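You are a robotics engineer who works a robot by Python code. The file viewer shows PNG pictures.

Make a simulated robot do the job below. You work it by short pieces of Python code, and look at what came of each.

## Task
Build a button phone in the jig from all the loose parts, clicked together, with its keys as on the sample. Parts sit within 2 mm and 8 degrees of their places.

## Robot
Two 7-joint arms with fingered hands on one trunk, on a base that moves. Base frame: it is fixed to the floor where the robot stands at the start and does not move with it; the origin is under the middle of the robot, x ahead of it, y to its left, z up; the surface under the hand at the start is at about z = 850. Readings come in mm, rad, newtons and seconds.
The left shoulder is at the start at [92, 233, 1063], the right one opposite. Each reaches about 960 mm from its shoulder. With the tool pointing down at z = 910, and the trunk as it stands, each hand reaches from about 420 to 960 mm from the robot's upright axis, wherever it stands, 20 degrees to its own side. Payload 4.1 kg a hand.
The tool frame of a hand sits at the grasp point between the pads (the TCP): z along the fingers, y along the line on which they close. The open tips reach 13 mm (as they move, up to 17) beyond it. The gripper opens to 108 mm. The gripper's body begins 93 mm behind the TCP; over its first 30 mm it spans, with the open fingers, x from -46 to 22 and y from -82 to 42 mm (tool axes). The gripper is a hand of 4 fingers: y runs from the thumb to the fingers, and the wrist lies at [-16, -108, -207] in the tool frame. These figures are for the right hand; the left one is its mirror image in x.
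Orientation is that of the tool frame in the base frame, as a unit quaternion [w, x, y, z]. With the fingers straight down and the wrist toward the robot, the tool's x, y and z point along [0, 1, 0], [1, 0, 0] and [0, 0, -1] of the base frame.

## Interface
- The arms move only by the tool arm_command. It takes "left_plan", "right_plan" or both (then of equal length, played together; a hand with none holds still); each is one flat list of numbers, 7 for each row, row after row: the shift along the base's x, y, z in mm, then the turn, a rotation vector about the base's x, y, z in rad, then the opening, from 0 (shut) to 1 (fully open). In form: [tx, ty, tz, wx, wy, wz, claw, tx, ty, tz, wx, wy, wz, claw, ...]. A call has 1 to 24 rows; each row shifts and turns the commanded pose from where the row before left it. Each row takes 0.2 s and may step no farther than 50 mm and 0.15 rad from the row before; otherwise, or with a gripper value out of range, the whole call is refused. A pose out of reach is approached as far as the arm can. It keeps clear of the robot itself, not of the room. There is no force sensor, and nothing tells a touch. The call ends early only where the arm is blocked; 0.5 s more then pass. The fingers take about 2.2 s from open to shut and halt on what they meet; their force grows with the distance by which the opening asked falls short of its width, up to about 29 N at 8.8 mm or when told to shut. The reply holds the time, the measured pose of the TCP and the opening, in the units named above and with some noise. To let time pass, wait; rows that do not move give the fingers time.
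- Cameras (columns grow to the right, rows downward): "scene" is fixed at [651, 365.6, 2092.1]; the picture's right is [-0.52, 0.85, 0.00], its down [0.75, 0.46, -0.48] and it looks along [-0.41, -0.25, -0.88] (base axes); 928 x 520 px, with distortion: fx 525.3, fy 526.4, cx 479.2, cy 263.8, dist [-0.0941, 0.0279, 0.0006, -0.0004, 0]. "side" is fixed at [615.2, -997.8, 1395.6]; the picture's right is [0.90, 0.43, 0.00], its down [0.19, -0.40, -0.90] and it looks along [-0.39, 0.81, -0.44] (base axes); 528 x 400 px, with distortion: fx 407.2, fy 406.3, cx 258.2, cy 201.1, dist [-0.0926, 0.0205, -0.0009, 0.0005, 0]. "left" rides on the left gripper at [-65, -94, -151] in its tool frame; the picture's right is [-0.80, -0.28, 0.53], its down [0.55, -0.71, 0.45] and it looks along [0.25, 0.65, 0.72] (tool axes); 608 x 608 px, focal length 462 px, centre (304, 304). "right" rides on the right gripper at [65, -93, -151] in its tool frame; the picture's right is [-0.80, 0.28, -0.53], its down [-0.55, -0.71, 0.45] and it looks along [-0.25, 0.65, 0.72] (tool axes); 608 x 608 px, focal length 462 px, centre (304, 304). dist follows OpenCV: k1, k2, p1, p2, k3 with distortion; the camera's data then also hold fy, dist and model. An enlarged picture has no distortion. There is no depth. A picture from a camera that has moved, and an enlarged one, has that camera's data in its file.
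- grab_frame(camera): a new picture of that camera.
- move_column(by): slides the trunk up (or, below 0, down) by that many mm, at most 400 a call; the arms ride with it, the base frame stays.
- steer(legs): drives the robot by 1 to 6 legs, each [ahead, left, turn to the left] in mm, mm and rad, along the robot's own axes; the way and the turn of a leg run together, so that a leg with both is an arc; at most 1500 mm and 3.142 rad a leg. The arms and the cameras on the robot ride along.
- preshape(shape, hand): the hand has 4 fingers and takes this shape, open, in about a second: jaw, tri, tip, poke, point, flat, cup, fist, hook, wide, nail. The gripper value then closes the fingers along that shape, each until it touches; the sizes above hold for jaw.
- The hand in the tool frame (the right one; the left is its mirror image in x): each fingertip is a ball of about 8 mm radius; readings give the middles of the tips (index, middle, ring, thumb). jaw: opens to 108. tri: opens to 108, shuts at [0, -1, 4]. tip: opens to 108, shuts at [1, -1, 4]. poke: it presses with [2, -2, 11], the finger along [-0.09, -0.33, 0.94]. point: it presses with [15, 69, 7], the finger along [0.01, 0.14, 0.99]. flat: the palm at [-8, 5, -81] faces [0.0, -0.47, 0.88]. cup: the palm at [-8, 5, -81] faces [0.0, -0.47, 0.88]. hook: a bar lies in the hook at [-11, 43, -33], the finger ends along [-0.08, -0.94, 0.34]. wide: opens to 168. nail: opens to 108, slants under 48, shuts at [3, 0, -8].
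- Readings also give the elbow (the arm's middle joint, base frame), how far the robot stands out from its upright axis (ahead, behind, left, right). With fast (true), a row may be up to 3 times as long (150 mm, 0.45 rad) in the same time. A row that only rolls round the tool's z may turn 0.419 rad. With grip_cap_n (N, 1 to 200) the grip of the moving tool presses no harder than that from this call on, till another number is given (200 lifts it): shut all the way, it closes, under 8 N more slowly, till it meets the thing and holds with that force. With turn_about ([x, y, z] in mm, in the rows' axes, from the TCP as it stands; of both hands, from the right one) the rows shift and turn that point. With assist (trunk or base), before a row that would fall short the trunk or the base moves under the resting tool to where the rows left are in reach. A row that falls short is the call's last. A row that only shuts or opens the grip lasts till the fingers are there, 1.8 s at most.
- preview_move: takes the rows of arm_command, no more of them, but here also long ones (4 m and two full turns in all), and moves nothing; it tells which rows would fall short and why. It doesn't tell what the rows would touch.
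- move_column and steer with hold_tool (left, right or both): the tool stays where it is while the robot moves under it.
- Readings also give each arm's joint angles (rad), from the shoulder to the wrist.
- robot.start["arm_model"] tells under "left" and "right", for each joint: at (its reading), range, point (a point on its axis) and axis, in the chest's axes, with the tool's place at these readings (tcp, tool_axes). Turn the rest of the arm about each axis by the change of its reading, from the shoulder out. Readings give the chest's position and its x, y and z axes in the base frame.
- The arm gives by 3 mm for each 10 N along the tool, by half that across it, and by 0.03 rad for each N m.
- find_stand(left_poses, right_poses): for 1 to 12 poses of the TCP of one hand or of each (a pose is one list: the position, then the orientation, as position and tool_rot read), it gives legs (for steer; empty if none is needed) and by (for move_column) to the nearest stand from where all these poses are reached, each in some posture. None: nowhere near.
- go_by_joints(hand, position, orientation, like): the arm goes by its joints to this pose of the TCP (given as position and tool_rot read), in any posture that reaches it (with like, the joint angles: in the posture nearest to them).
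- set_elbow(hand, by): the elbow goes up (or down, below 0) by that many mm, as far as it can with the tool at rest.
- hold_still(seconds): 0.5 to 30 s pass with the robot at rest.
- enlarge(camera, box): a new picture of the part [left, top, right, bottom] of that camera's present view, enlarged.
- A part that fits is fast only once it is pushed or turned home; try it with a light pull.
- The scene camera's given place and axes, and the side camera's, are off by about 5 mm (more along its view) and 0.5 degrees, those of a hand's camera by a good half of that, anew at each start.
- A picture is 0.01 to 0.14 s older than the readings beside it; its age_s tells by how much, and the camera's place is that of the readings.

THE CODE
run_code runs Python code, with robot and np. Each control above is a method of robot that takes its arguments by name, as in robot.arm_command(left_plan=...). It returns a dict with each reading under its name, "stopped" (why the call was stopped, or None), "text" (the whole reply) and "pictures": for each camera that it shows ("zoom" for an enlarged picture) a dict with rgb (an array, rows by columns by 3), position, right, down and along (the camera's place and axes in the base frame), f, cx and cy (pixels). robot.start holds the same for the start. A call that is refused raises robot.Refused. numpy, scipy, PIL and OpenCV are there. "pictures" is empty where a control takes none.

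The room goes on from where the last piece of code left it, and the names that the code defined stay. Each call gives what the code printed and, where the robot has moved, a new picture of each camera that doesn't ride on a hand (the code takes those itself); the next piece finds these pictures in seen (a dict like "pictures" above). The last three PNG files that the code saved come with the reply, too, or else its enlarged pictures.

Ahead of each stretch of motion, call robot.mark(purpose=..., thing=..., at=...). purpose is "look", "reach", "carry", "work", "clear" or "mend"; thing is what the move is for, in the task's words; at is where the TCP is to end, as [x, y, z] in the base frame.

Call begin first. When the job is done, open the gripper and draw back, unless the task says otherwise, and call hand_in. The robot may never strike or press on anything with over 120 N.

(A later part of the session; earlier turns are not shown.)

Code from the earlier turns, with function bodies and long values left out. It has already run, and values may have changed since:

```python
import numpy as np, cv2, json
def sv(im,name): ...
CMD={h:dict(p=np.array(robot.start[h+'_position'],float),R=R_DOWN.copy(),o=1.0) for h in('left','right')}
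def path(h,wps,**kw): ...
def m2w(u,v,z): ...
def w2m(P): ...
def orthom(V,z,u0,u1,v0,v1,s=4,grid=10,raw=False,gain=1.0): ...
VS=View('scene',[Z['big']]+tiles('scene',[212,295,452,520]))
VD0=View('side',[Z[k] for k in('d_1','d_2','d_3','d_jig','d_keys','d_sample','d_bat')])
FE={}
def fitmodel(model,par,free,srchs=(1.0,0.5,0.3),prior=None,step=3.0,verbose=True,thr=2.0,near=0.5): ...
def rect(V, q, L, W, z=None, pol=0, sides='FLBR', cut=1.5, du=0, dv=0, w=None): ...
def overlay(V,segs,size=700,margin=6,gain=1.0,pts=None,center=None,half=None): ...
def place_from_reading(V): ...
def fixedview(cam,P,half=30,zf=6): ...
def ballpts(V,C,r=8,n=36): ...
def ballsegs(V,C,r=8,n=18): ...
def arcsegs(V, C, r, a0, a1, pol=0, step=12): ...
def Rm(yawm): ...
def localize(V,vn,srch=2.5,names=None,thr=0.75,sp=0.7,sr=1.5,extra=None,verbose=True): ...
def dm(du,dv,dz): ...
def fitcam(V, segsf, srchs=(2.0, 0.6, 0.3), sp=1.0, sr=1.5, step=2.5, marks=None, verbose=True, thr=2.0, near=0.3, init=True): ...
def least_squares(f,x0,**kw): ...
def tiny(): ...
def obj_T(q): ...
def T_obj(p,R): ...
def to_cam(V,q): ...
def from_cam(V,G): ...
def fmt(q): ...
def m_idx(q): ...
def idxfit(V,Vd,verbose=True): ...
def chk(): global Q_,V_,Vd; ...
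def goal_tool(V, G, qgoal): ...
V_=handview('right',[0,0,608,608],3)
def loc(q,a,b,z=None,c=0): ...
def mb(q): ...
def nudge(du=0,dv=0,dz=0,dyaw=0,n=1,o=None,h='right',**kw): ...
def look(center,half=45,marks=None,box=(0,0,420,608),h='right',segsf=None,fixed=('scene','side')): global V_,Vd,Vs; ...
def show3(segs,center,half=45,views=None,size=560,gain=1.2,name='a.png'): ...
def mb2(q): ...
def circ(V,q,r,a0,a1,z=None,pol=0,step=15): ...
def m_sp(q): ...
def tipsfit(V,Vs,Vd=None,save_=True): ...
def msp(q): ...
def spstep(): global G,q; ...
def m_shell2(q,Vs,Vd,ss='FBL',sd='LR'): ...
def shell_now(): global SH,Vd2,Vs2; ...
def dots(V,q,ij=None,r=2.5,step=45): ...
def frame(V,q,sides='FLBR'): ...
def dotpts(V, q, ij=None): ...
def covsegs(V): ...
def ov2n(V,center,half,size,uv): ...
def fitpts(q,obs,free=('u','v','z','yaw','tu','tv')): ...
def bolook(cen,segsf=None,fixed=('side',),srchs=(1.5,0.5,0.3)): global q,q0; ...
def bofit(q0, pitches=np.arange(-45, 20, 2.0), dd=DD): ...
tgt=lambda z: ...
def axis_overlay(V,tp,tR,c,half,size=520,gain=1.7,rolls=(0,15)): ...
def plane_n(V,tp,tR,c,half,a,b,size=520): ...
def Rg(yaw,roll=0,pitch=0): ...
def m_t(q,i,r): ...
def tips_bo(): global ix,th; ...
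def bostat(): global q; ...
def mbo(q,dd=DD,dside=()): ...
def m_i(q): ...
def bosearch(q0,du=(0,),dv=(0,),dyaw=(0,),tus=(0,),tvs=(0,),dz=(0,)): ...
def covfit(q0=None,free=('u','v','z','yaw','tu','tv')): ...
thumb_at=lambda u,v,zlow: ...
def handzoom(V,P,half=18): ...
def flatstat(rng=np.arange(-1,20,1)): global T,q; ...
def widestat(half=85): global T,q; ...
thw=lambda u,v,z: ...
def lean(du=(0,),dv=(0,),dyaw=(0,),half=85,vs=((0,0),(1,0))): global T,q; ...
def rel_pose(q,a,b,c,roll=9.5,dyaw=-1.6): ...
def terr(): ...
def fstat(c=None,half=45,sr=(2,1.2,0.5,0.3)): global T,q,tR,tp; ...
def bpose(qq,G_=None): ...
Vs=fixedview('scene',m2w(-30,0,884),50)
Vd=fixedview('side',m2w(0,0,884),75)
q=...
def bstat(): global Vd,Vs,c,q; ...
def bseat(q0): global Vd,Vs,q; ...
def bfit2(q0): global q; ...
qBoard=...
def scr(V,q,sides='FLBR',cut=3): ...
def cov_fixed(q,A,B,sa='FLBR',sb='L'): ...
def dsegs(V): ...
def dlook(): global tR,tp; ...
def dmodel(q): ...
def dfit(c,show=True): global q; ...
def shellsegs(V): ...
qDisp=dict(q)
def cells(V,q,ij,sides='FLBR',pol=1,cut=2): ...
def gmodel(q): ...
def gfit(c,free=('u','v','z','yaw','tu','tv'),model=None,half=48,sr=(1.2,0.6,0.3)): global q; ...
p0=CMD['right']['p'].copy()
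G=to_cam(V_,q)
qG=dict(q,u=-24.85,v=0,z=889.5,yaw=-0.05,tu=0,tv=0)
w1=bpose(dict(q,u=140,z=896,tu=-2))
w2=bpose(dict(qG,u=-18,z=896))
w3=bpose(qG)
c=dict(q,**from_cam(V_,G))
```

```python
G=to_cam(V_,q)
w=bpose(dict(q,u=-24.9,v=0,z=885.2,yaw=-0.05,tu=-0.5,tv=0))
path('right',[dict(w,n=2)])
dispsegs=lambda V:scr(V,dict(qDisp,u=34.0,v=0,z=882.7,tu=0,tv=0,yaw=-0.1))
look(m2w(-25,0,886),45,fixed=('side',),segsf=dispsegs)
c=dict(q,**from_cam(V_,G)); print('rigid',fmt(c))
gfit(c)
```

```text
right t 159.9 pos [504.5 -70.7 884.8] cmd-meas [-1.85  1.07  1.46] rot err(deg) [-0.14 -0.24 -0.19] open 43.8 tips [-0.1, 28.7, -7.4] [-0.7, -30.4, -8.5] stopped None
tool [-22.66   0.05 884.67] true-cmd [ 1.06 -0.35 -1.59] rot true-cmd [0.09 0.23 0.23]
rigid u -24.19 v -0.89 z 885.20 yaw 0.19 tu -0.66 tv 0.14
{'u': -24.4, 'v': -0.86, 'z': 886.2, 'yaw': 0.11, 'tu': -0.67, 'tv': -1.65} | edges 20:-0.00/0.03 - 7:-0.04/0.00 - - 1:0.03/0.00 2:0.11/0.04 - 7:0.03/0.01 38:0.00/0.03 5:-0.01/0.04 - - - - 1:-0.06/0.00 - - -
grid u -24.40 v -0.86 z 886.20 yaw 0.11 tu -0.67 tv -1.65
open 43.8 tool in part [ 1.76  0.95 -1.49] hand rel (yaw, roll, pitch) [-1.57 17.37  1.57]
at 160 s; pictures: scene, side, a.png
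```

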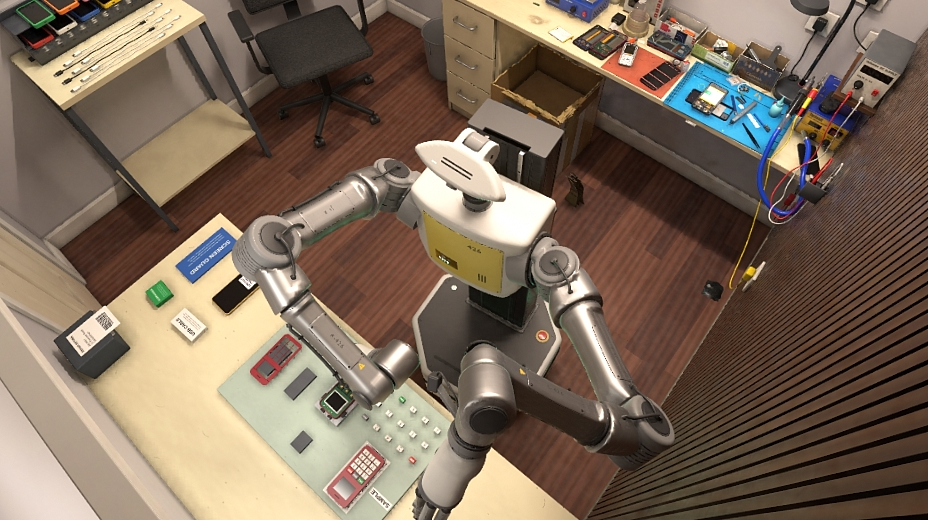

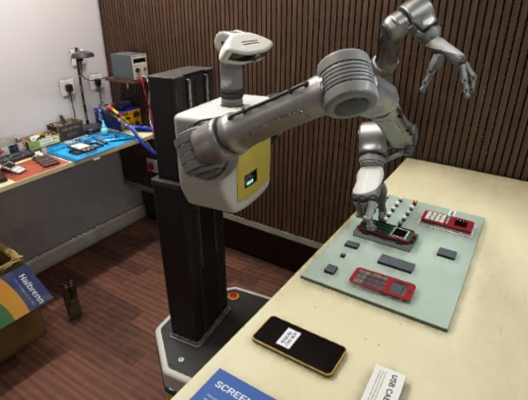

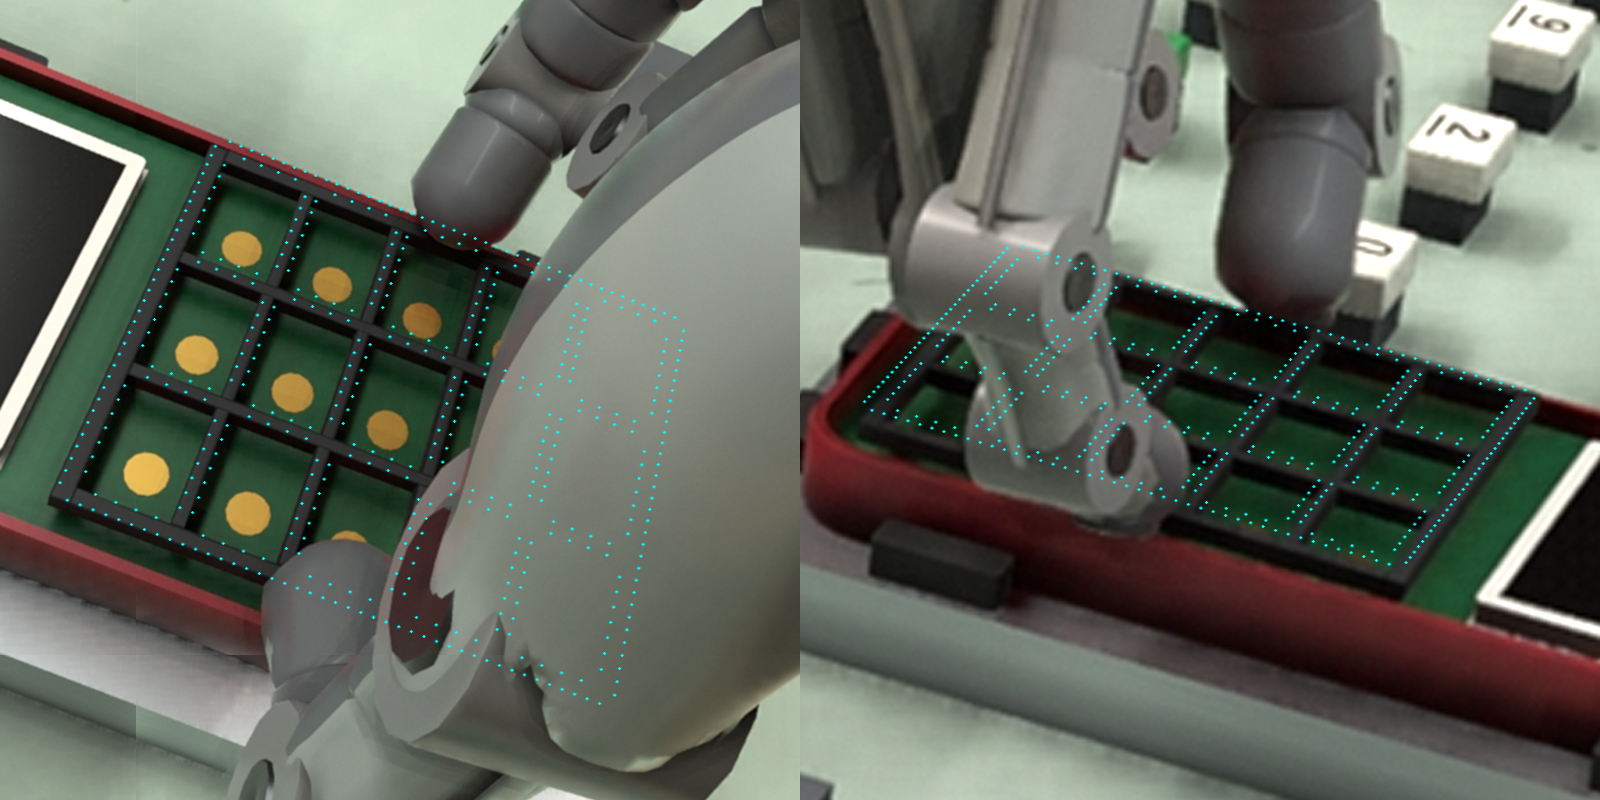

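```python
nudge(-0.5,0.75,0.1,n=1)
look(m2w(-25,0,886),45,fixed=('side',),segsf=dispsegs)
c=dict(q,**from_cam(V_,G)); print('rigid',fmt(c))
show3([s for V in (V_,Vd) for s in rect(V,c,65.6,51.7)+cells(V,c,[(i,j) for i in range(5) for j in range(3)])]+dots(V_,dict(qBoard,u=0.05,v=0,z=879.6,tu=0,tv=0)),loc(c,0,0),48,views=(V_,Vd),size=800,gain=1.6)
```

```text
right t 160.6 pos [503.4 -70.4 885.9] cmd-meas [-1.14  1.58  0.46] rot err(deg) [-0.14 -0.24 -0.19] open 43.4 tips [1.9, 29.6, -7.1] [-0.7, -30.4, -8.5] stopped None
tool [-23.21   1.06 884.36] true-cmd [ 1.02 -0.09 -2.  ] rot true-cmd [0.1  0.21 0.24]
rigid u -24.74 v 0.11 z 884.90 yaw 0.20 tu -0.64 tv 0.15
at 161 s; pictures: scene, side, a.png
```

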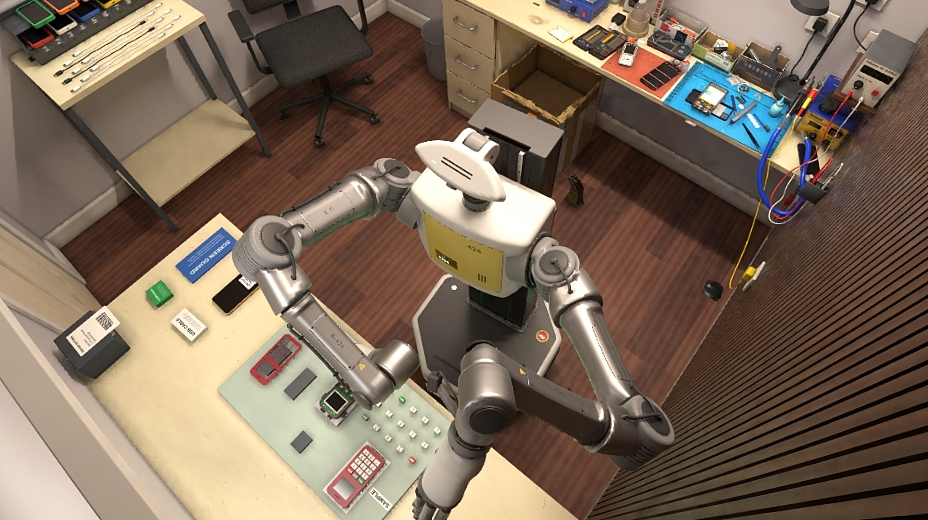

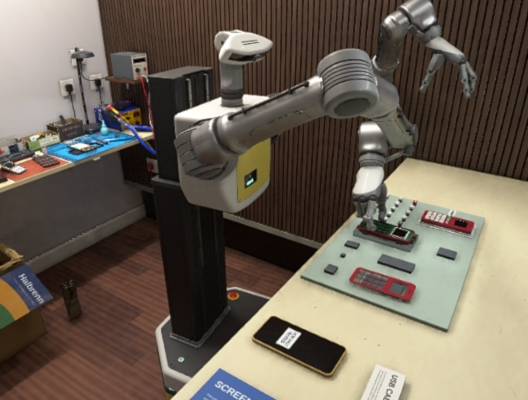

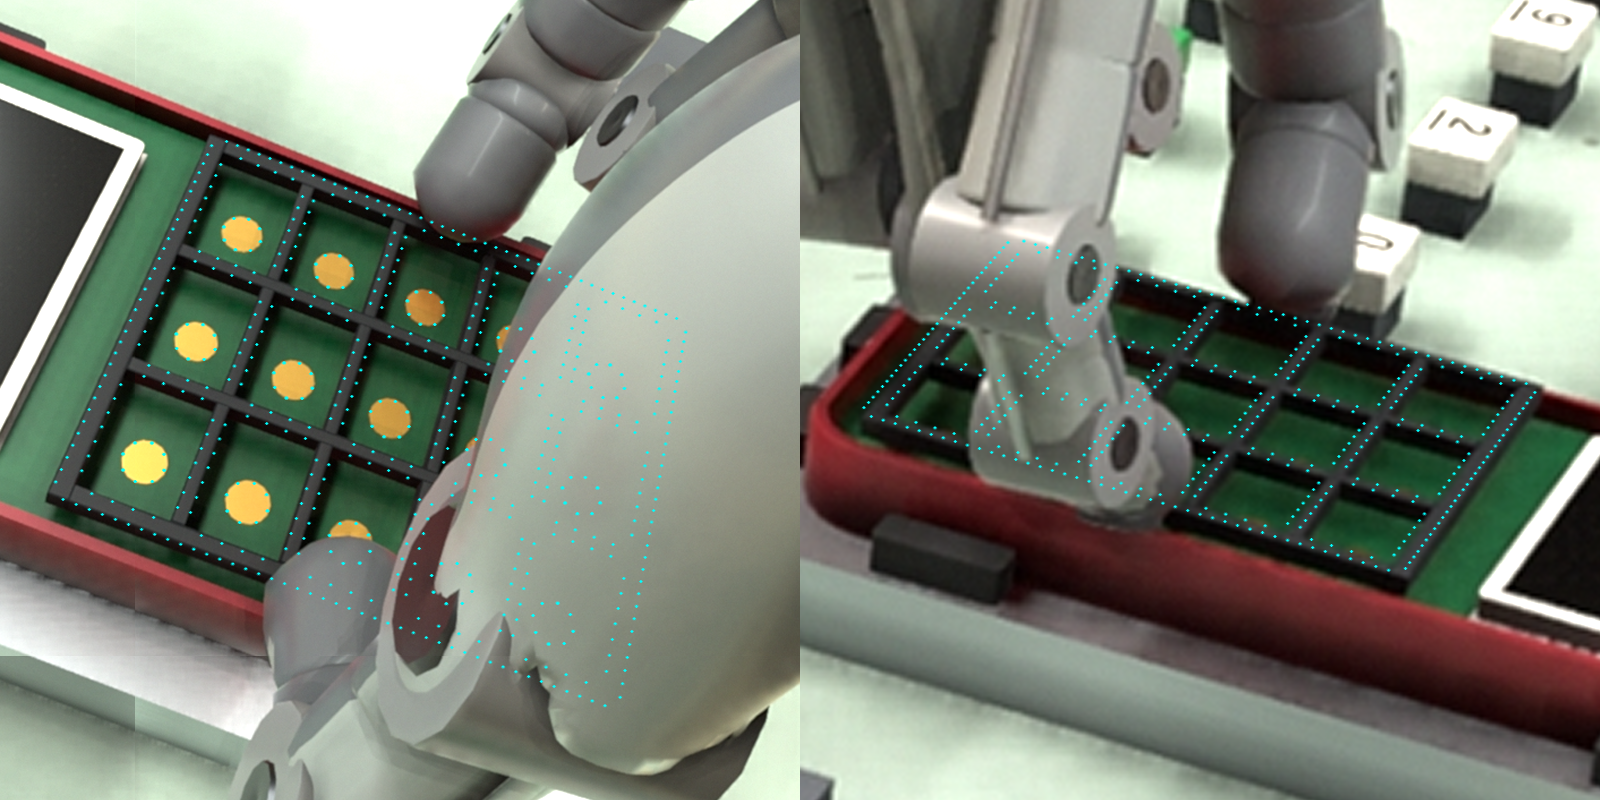

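```python
p0=CMD['right']['p'].copy()
robot.mark(purpose='clear',thing='key grid',at=[float(x) for x in p0+[0,0,5]])
path('right',[dict(o=47.5/108,n=1,olin=False),dict(p=p0+dm(-1,0,5),R=Rg(-91,8),n=3)])
look(m2w(-25,0,886),45,fixed=('side',),segsf=dispsegs)
WG=(-1,2,-1)
def gmodel2(q):
    w=(-.7,1.4,-.7)
    S=[s+(w,) for s in cells(V_,q,[(0,0),(0,1),(0,2),(1,0),(1,1),(1,2),(2,1)],sides='FL')]
    return S+[s+(w,) for s in cells(Vd,q,[(0,0),(0,1),(0,2),(1,0),(1,1),(1,2)],sides='FR')]
gfit(dict(c,z=883.4,tu=0,tv=0),model=gmodel2)
```

```text
right t 161.9 pos [503.6 -69.5 890.5] cmd-meas [-2.33  0.83  0.86] rot err(deg) [-0.1  -0.16  0.06] open 47.5 tips [1.0, 31.2, -6.8] [-1.8, -32.3, -8.8] stopped None
tool [-23.29   0.8  890.58] true-cmd [ 1.93 -0.35 -0.77] rot true-cmd [-0.04  0.09 -0.08]
{'u': -25.12, 'v': -0.35, 'z': 883.17, 'yaw': 0.75, 'tu': -0.36, 'tv': -0.06} | edges 11:0.07/0.02 7:0.01/0.01 7:0.06/0.02 7:0.01/0.01 8:0.03/0.04 7:0.01/0.02 11:-0.00/0.01 7:-0.01/0.00 11:0.02/0.01 7:-0.00/0.00 10:-0.01/0.02 7:-0.00/0.01 11:-0.04/0.01 7:0.00/0.00 8:-0.13/0.02 1:0.18/0.00 4:-0.16/0.02 - 4:-0.20/0.01 - 5:-0.06/0.07 3:0.08/0.03 1:-0.18/0.00 3:0.04/0.09 - 3:0.01/0.04
grid u -25.12 v -0.35 z 883.17 yaw 0.75 tu -0.36 tv -0.06
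open 47.5 tool in part [1.79 1.12 7.42] hand rel (yaw, roll, pitch) [-1.82  8.27  0.02]
at 162 s; pictures: scene, side, a.png
```

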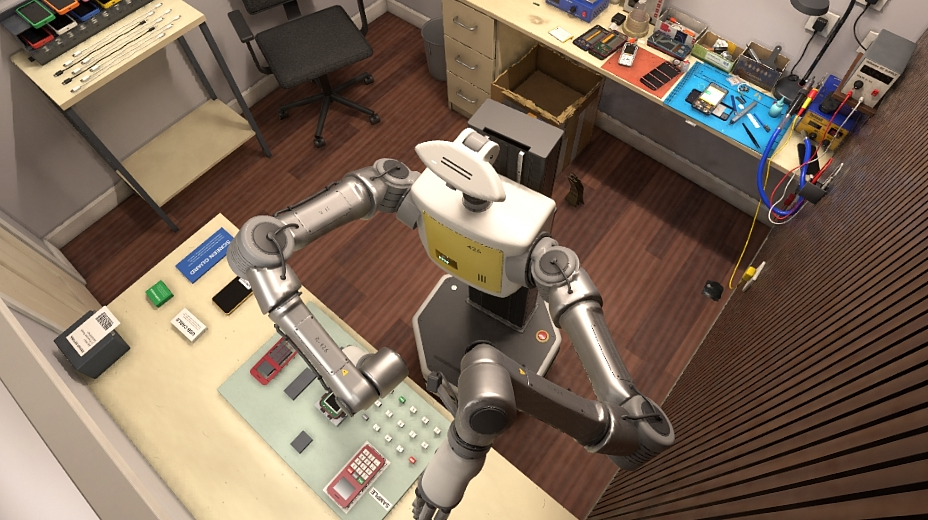

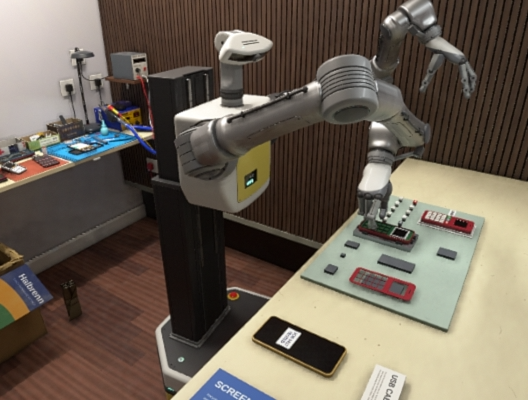

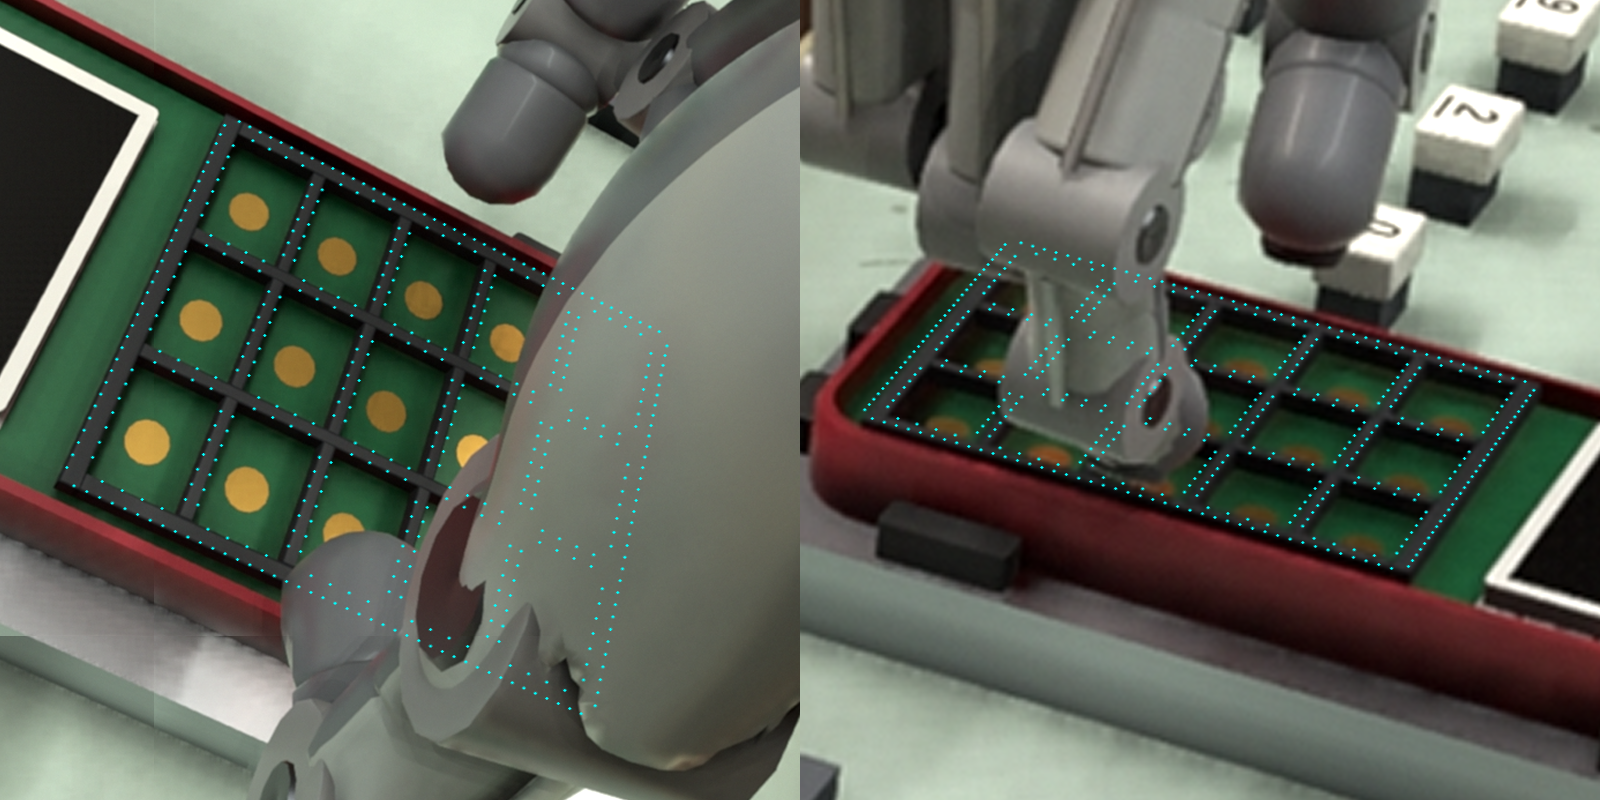

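```python
qGrid=dict(q); Rp=Rg(-53,4)
pp=m2w(-25.1,-0.3,884.5)-Rp@np.array([2.2,0.35,0])-dm(1.0,-0.2,-1.3)
robot.mark(purpose='work',thing='key grid',at=[float(x) for x in pp+[0,0,-3]])
path('right',[dict(p=pp+[0,0,3],R=Rp,o=11/108,n=6,olin=False),dict(p=pp,n=1,ease=False),dict(p=pp+[0,0,-6],n=3,ease=False),dict(n=1)],grip_cap_n=200)
look(m2w(-25,0,886),45,segsf=dispsegs)
def gmodel3(q):
    w=(-.7,1.4,-.7)
    S=[s+(w,) for s in cells(V_,q,[(0,0),(0,1),(0,2),(1,0),(1,1),(2,0)],sides='L')+cells(V_,q,[(0,0),(0,1),(1,0)],sides='F')]
    return S+[s+(w,) for s in cells(Vd,q,[(0,0),(0,1),(0,2),(4,2),(3,2),(4,1)],sides='FR')]
gfit(dict(q,z=882.3,tu=0,tv=0),model=gmodel3,free=('u','v','z','yaw'))
```

```text
right t 164.3 pos [498.1 -72.7 883.4] cmd-meas [ 0.03  2.18 -3.75] rot err(deg) [-0.1   0.24 -0.22] open 12.7 tips [1.3, 12.2, -7.8] [0.7, -14.2, -9.2] stopped None
tool [-26.9   -2.75 882.41] true-cmd [ 1.16 -1.61  2.76] rot true-cmd [ 0.   -0.37  0.08]
{'u': -25.29, 'v': -0.67, 'z': 880.96, 'yaw': 0.81} | edges 7:-0.03/0.01 7:0.05/0.01 7:0.12/0.00 7:-0.04/0.01 7:0.05/0.00 7:-0.03/0.01 7:0.19/0.01 11:0.17/0.03 11:-0.01/0.01 11:0.03/0.02 - 10:0.01/0.01 - 11:0.01/0.02 1:-0.08/0.00 10:-0.02/0.03 4:0.16/0.02 11:-0.05/0.02 7:0.03/0.02 11:-0.05/0.04 -
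grid u -25.29 v -0.67 z 880.96 yaw 0.81 tu 0.00 tv 0.00
open 12.7 tool in part [-1.64 -2.06  1.45] hand rel (yaw, roll, pitch) [36.28  4.32 -0.17]
at 164 s; pictures: scene, side, a.png
```

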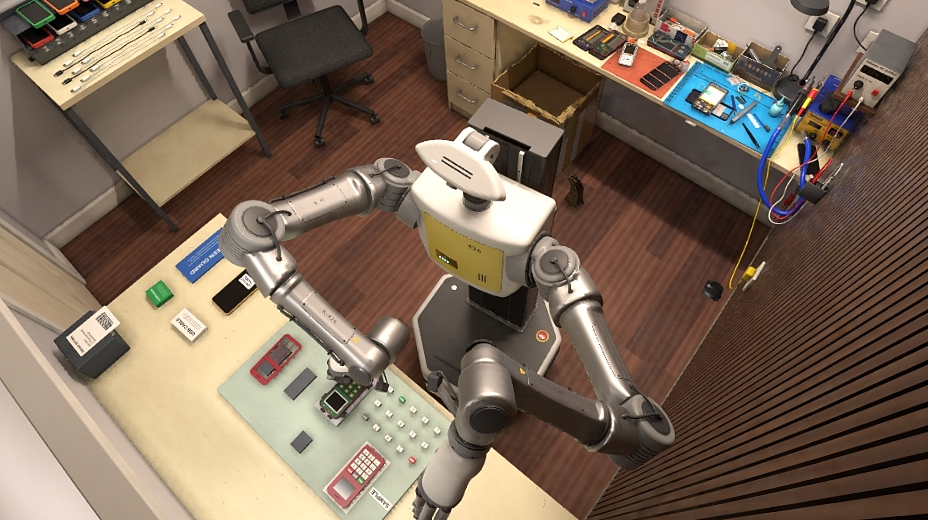

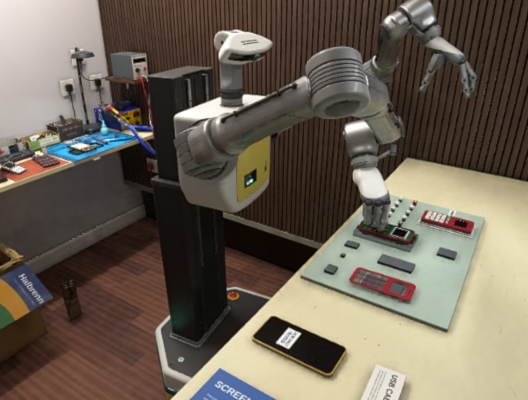

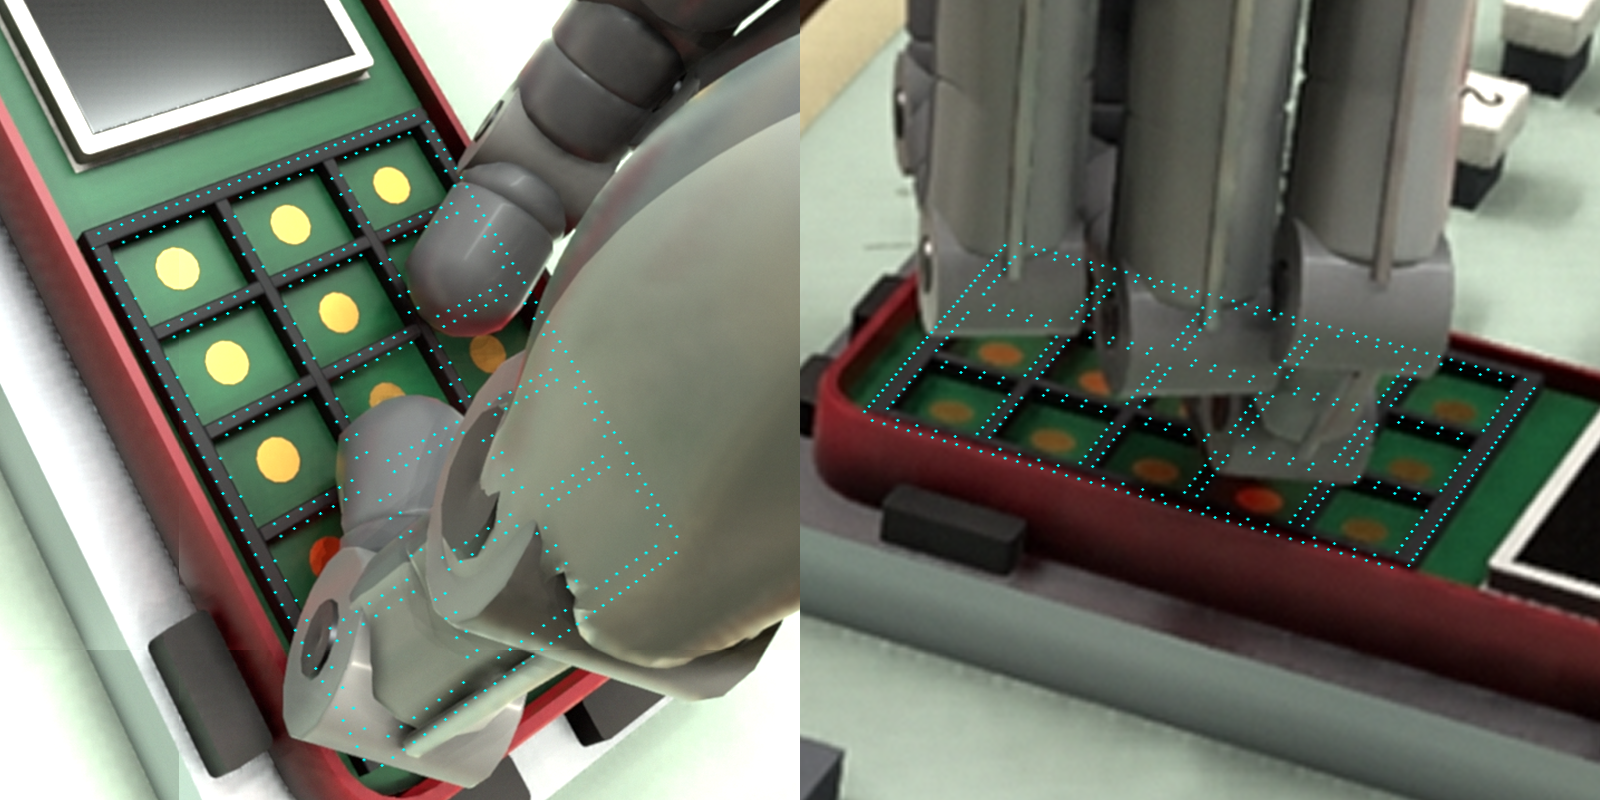

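```python
NAMES=['END','*','4','7','MENU','6','3','9','2','0','1','8','5','CALL','#']
for n in NAMES: print(n,w2m(FE['key'+n]['P']))
sv(orthom(VS,872.2,-70,40,55,245,s=9,gain=1.0),'a.png')
P=FE['key0']['P']
sv(np.hstack([overlay(V,[],600,center=P,half=14,gain=1.1) for V in (VS,VD0,FE['key0']['ref'])]),'b.png')
```

```text
END [ 15.25 222.35 872.2 ]
* [ 15.45 185.36 872.2 ]
4 [ 15.36 148.38 872.2 ]
7 [ 15.33 111.25 872.2 ]
MENU [ 15.42  74.15 872.2 ]
6 [-26.62 222.35 872.2 ]
3 [-26.47 185.2  872.2 ]
9 [-26.35 148.13 872.2 ]
2 [-25.96 111.43 872.2 ]
0 [-26.24  74.27 872.2 ]
1 [-68.44 222.21 872.2 ]
8 [-68.54 185.13 872.2 ]
5 [-68.44 148.24 872.2 ]
CALL [-69.02 111.74 872.2 ]
# [-68.33  74.34 872.2 ]
at 164 s; pictures: a.png, b.png
```

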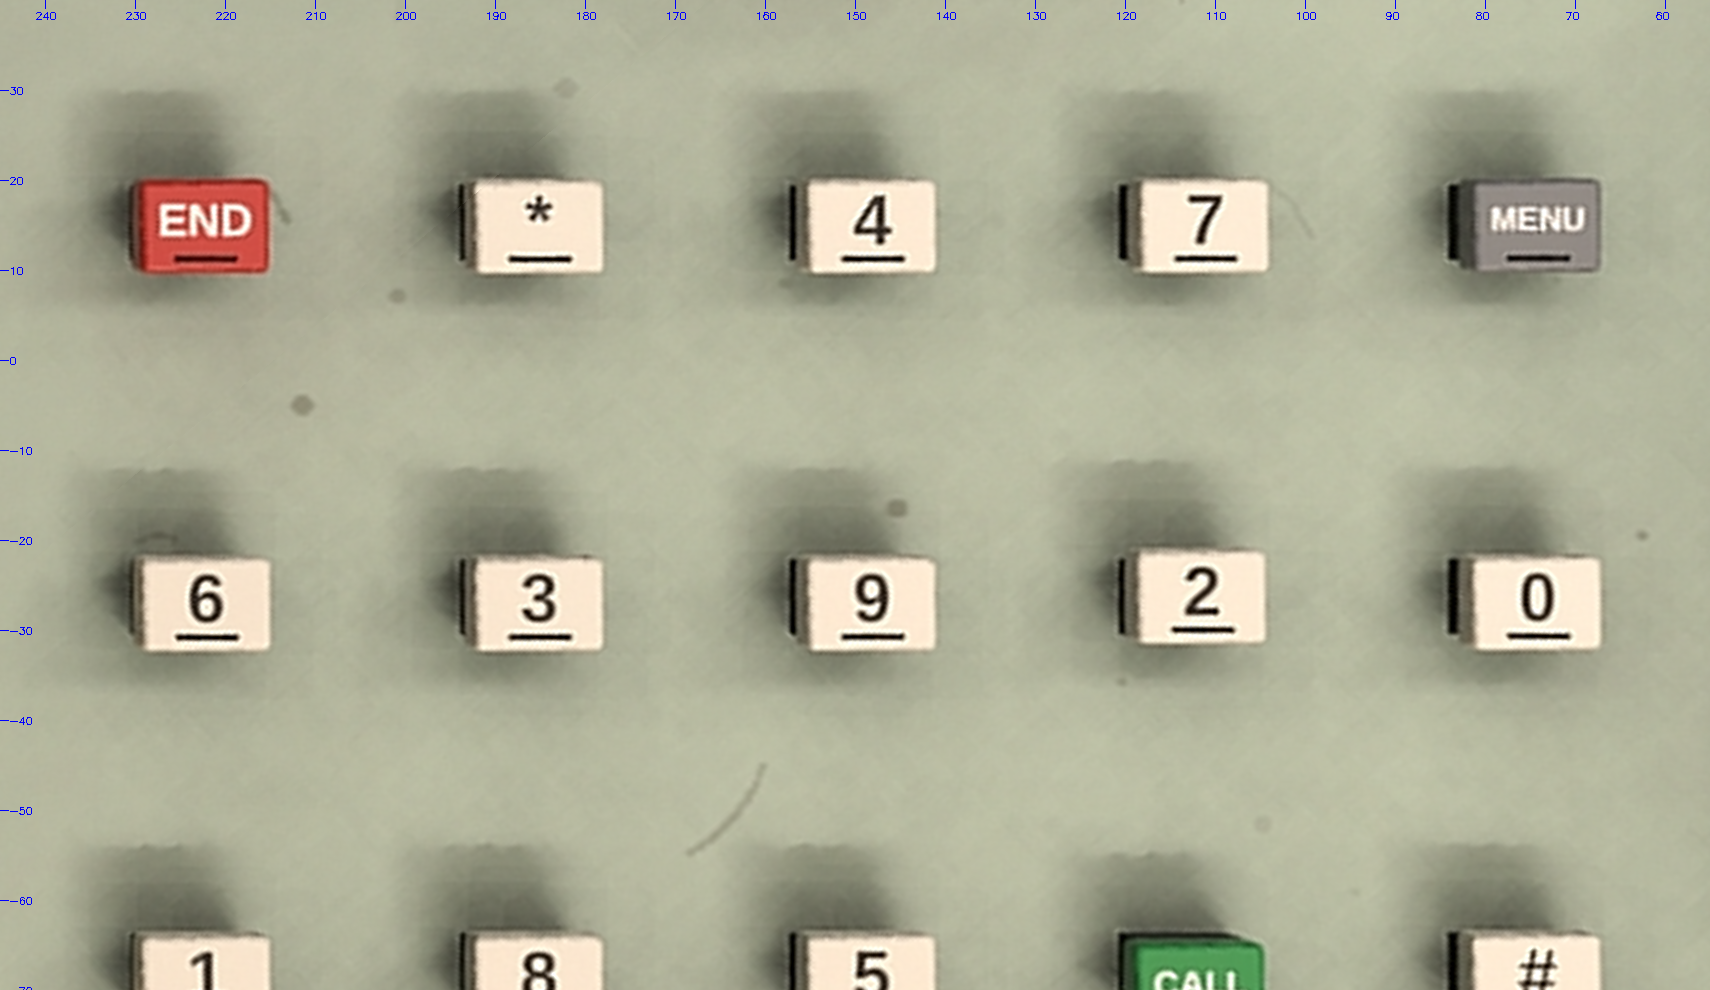

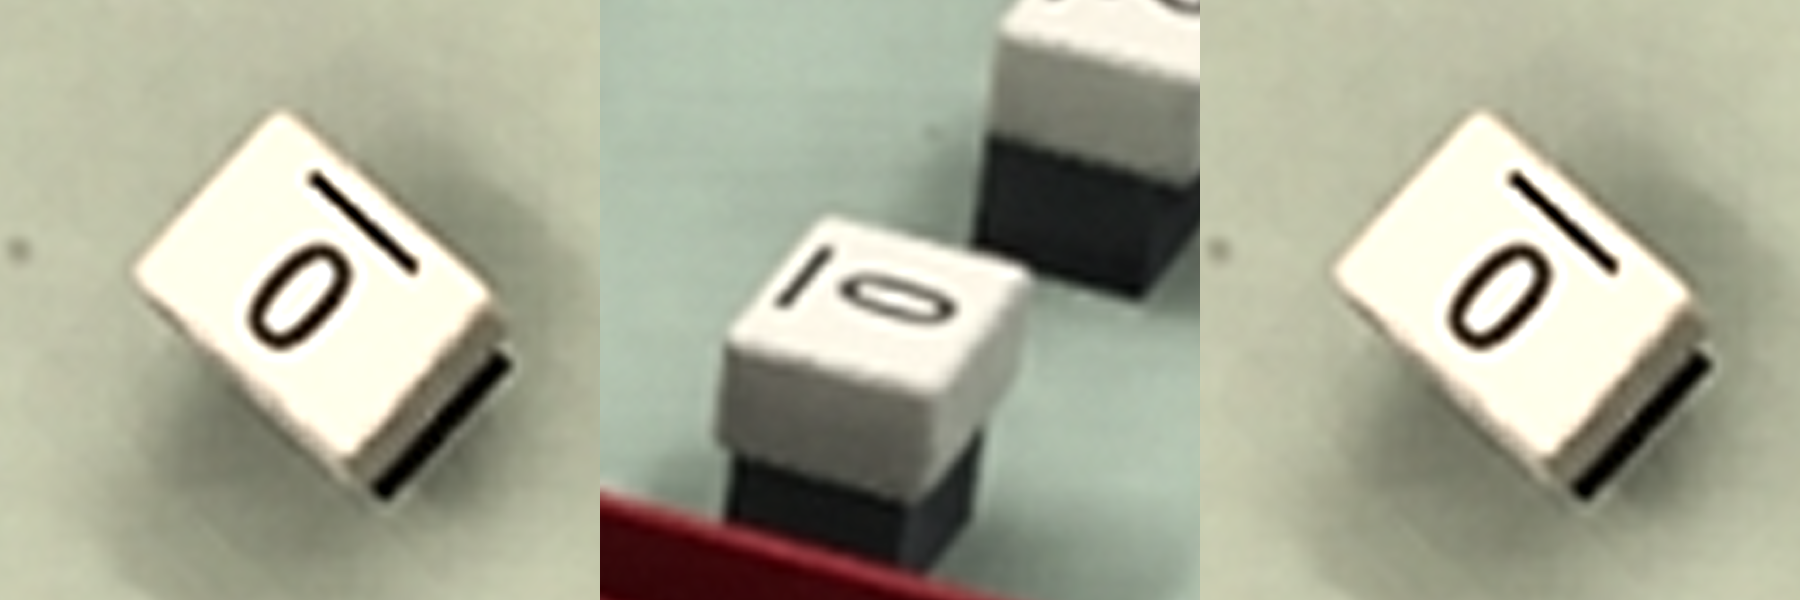

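```python
KEY={}
LAT={n:(15-42*(i//5),222.2-37*(i%5)) for i,n in enumerate(NAMES)}
def bar(V,q,sides='FLBR'): return rect(V,q,q.get('bw',0.8),q.get('bl',7.0),du=q.get('ba',-3.7),pol=-1,sides=sides,cut=0.3 if sides in('L','R','LR') else 0.8)
for n in NAMES:
    k=dict(u=LAT[n][0],v=LAT[n][1],z=872.2,yaw=0,tu=0,tv=0,L=10.2,W=14.2,ba=-3.7,bw=0.9,bl=7.0)
    if n=='CALL': k.update(u=-70,v=111.8,yaw=-2)
    if n=='2': k.update(u=-26.4,v=111.5)
    k=fitmodel(lambda q:rect(VS,q,q['L'],q['W'],sides='FLBR',cut=1.5)+bar(VS,q,'FB'),k,['u','v','yaw','L','W','ba','bw'],srchs=(0.7,0.4,0.3),step=0.5,verbose=False)
    KEY[n]=k; print(n,fmt(k),'L %.2f W %.2f ba %.2f bw %.2f'%(k['L'],k['W'],k['ba'],k['bw']))
Vs4=fixedview('scene',m2w(-27,148,872),100)
sv(np.vstack([np.hstack([overlay(V,rect(V,KEY[n],10.2,14.2)+bar(V,KEY[n],'FB'),360,center=loc(KEY[n],0,0),half=12) for n in ('CALL','2','1','END','MENU')]) for V in (VS,VD0,Vs4)]),'a.png')
```

```text
END u 14.84 v 221.97 z 872.20 yaw 0.50 tu 0.00 tv 0.00 L 10.50 W 13.73 ba -3.62 bw 0.74
* u 14.88 v 185.20 z 872.20 yaw 0.81 tu 0.00 tv 0.00 L 10.19 W 13.95 ba -3.66 bw 0.75
4 u 14.88 v 148.22 z 872.20 yaw 0.72 tu 0.00 tv 0.00 L 10.11 W 13.93 ba -3.70 bw 0.90
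7 u 14.88 v 111.12 z 872.20 yaw 0.64 tu 0.00 tv 0.00 L 10.16 W 13.92 ba -3.70 bw 0.90
MENU u 15.25 v 73.95 z 872.20 yaw 0.30 tu 0.00 tv 0.00 L 10.24 W 14.07 ba -3.89 bw 0.75
6 u -27.21 v 222.17 z 872.20 yaw 0.73 tu 0.00 tv 0.00 L 9.98 W 13.91 ba -3.59 bw 0.76
3 u -27.19 v 185.12 z 872.20 yaw 0.72 tu 0.00 tv 0.00 L 10.07 W 14.06 ba -3.55 bw 0.82
9 u -27.18 v 148.10 z 872.20 yaw 0.98 tu 0.00 tv 0.00 L 10.01 W 13.91 ba -3.70 bw 0.90
2 u -26.43 v 111.44 z 872.20 yaw 0.75 tu 0.00 tv 0.00 L 9.96 W 13.93 ba -3.70 bw 0.90
0 u -27.10 v 74.18 z 872.20 yaw 0.62 tu 0.00 tv 0.00 L 10.03 W 13.95 ba -3.56 bw 0.76
1 u -69.25 v 222.02 z 872.20 yaw 1.05 tu 0.00 tv 0.00 L 9.93 W 13.91 ba -3.70 bw 0.90
8 u -69.21 v 185.07 z 872.20 yaw 1.02 tu 0.00 tv 0.00 L 9.93 W 13.91 ba -3.60 bw 0.77
5 u -69.17 v 148.11 z 872.20 yaw 0.93 tu 0.00 tv 0.00 L 9.93 W 13.92 ba -3.54 bw 0.77
CALL u -70.34 v 111.82 z 872.20 yaw 0.77 tu 0.00 tv 0.00 L 9.92 W 14.65 ba -3.33 bw 0.76
# u -69.09 v 74.20 z 872.20 yaw 0.84 tu 0.00 tv 0.00 L 9.95 W 13.94 ba -3.58 bw 0.84
at 164 s; pictures: a.png
```

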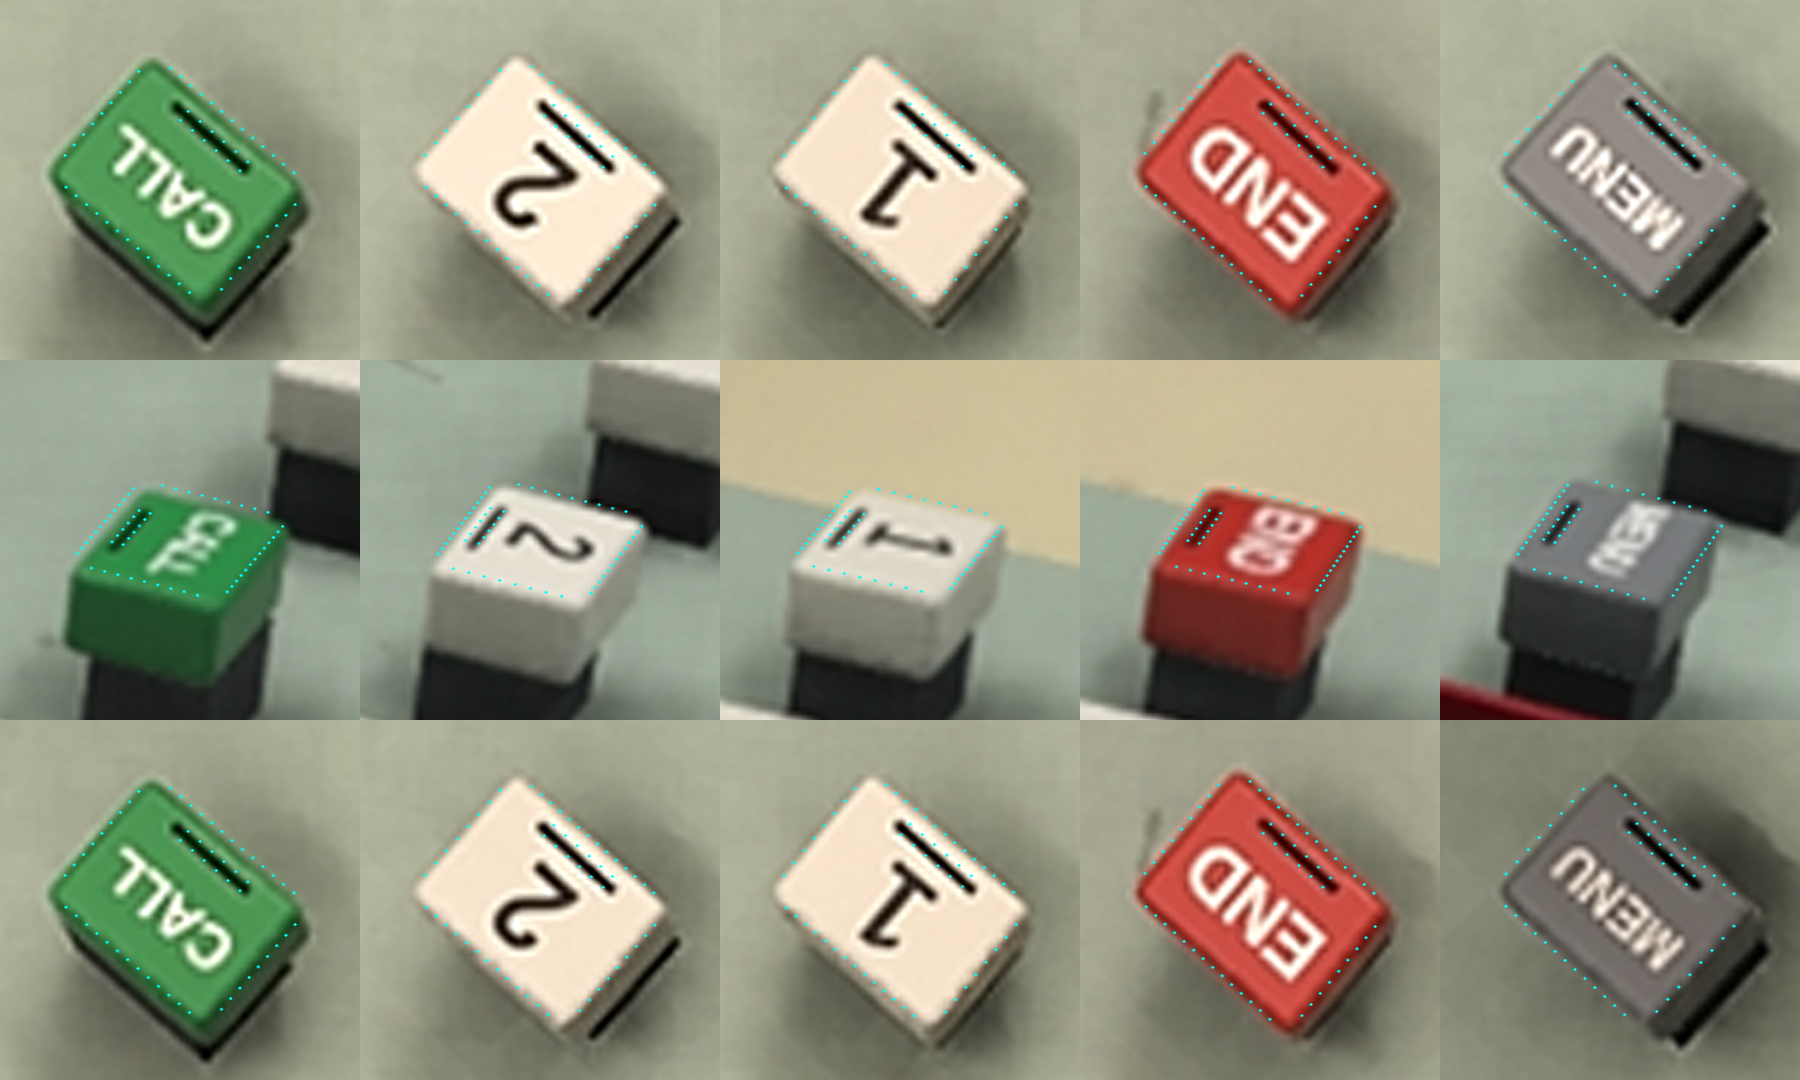

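```python
for n in NAMES:
    i=NAMES.index(n); KEY[n]=dict(u=[15.0,-27.05,-69.1][i//5],v=[222.1,185.1,148.1,111.15,74.15][i%5],z=872.1,yaw=0,tu=0,tv=0)
KEY['2'].update(u=-26.35,v=111.45); KEY['CALL'].update(u=-70.1,v=111.7,yaw=-1)
PC=np.array([2.0,0.35,0])   # pinch point in the tool frame
def key_pose(k,c=-0.3,roll=10,dyaw=0):
    Rh=Rg(k['yaw']+dyaw,roll); return m2w(k['u'],k['v'],k['z']+c)-Rh@PC,Rh
pk,Rk=key_pose(KEY['CALL']); print(w2m(pk))
p0=CMD['right']['p'].copy()
robot.mark(purpose='reach',thing='CALL key',at=[float(x) for x in pk])
path('right',[dict(p=p0+dm(0,3,18),n=2),dict(p=pk+dm(2,-6,24),R=Rk,o=9/108,n=8),dict(p=pk+dm(0,0,9),n=2)],grip_cap_n=4)
look(loc(KEY['CALL'],0,0),24,segsf=lambda V:[])
handzoom(V_,loc(KEY['CALL'],0,0),20)
def boxsegs(V,k,L=10.4,W=14.4,H=6.3):
    S=rect(V,k,L,W,cut=0.01)+rect(V,dict(k,**T_obj(loc(k,0,0,c=-H),obj_T(k)[1])),L,W,cut=0.01)
    return S+[(V,loc(k,a,b),loc(k,a,b,c=-H),0) for a in(L/2,-L/2) for b in (W/2,-W/2)]
show3([s for V in (V_,Vs,Vd) for s in boxsegs(V,KEY['CALL'])],loc(KEY['CALL'],0,0,c=3),20,size=660,gain=1.4)
Vs2=fixedview('scene',m2w(0,0,880),75); Vd2=fixedview('side',m2w(0,0,880),75)
sv(np.hstack([overlay(V,rect(V,dict(qGrid,z=882.1,tu=0,tv=0),65.6,51.7),800,center=m2w(-10,0,882),half=60,gain=1.5) for V in (Vs2,Vd2)]),'b.png')
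```

```text
[-70.48 109.74 871.45]
right t 167.0 pos [472.8  43.2 878. ] cmd-meas [-0.51  2.15  2.45] rot err(deg) [-0.04 -0.27  0.22] open 9.4 tips [1.7, 13.5, -6.9] [1.3, -12.7, -8.7] stopped None
tool [-68.82 107.28 878.41] true-cmd [ 1.67 -2.46 -2.04] rot true-cmd [-0.11  0.37 -0.18]
at 167 s; pictures: scene, side, a.png, b.png
```

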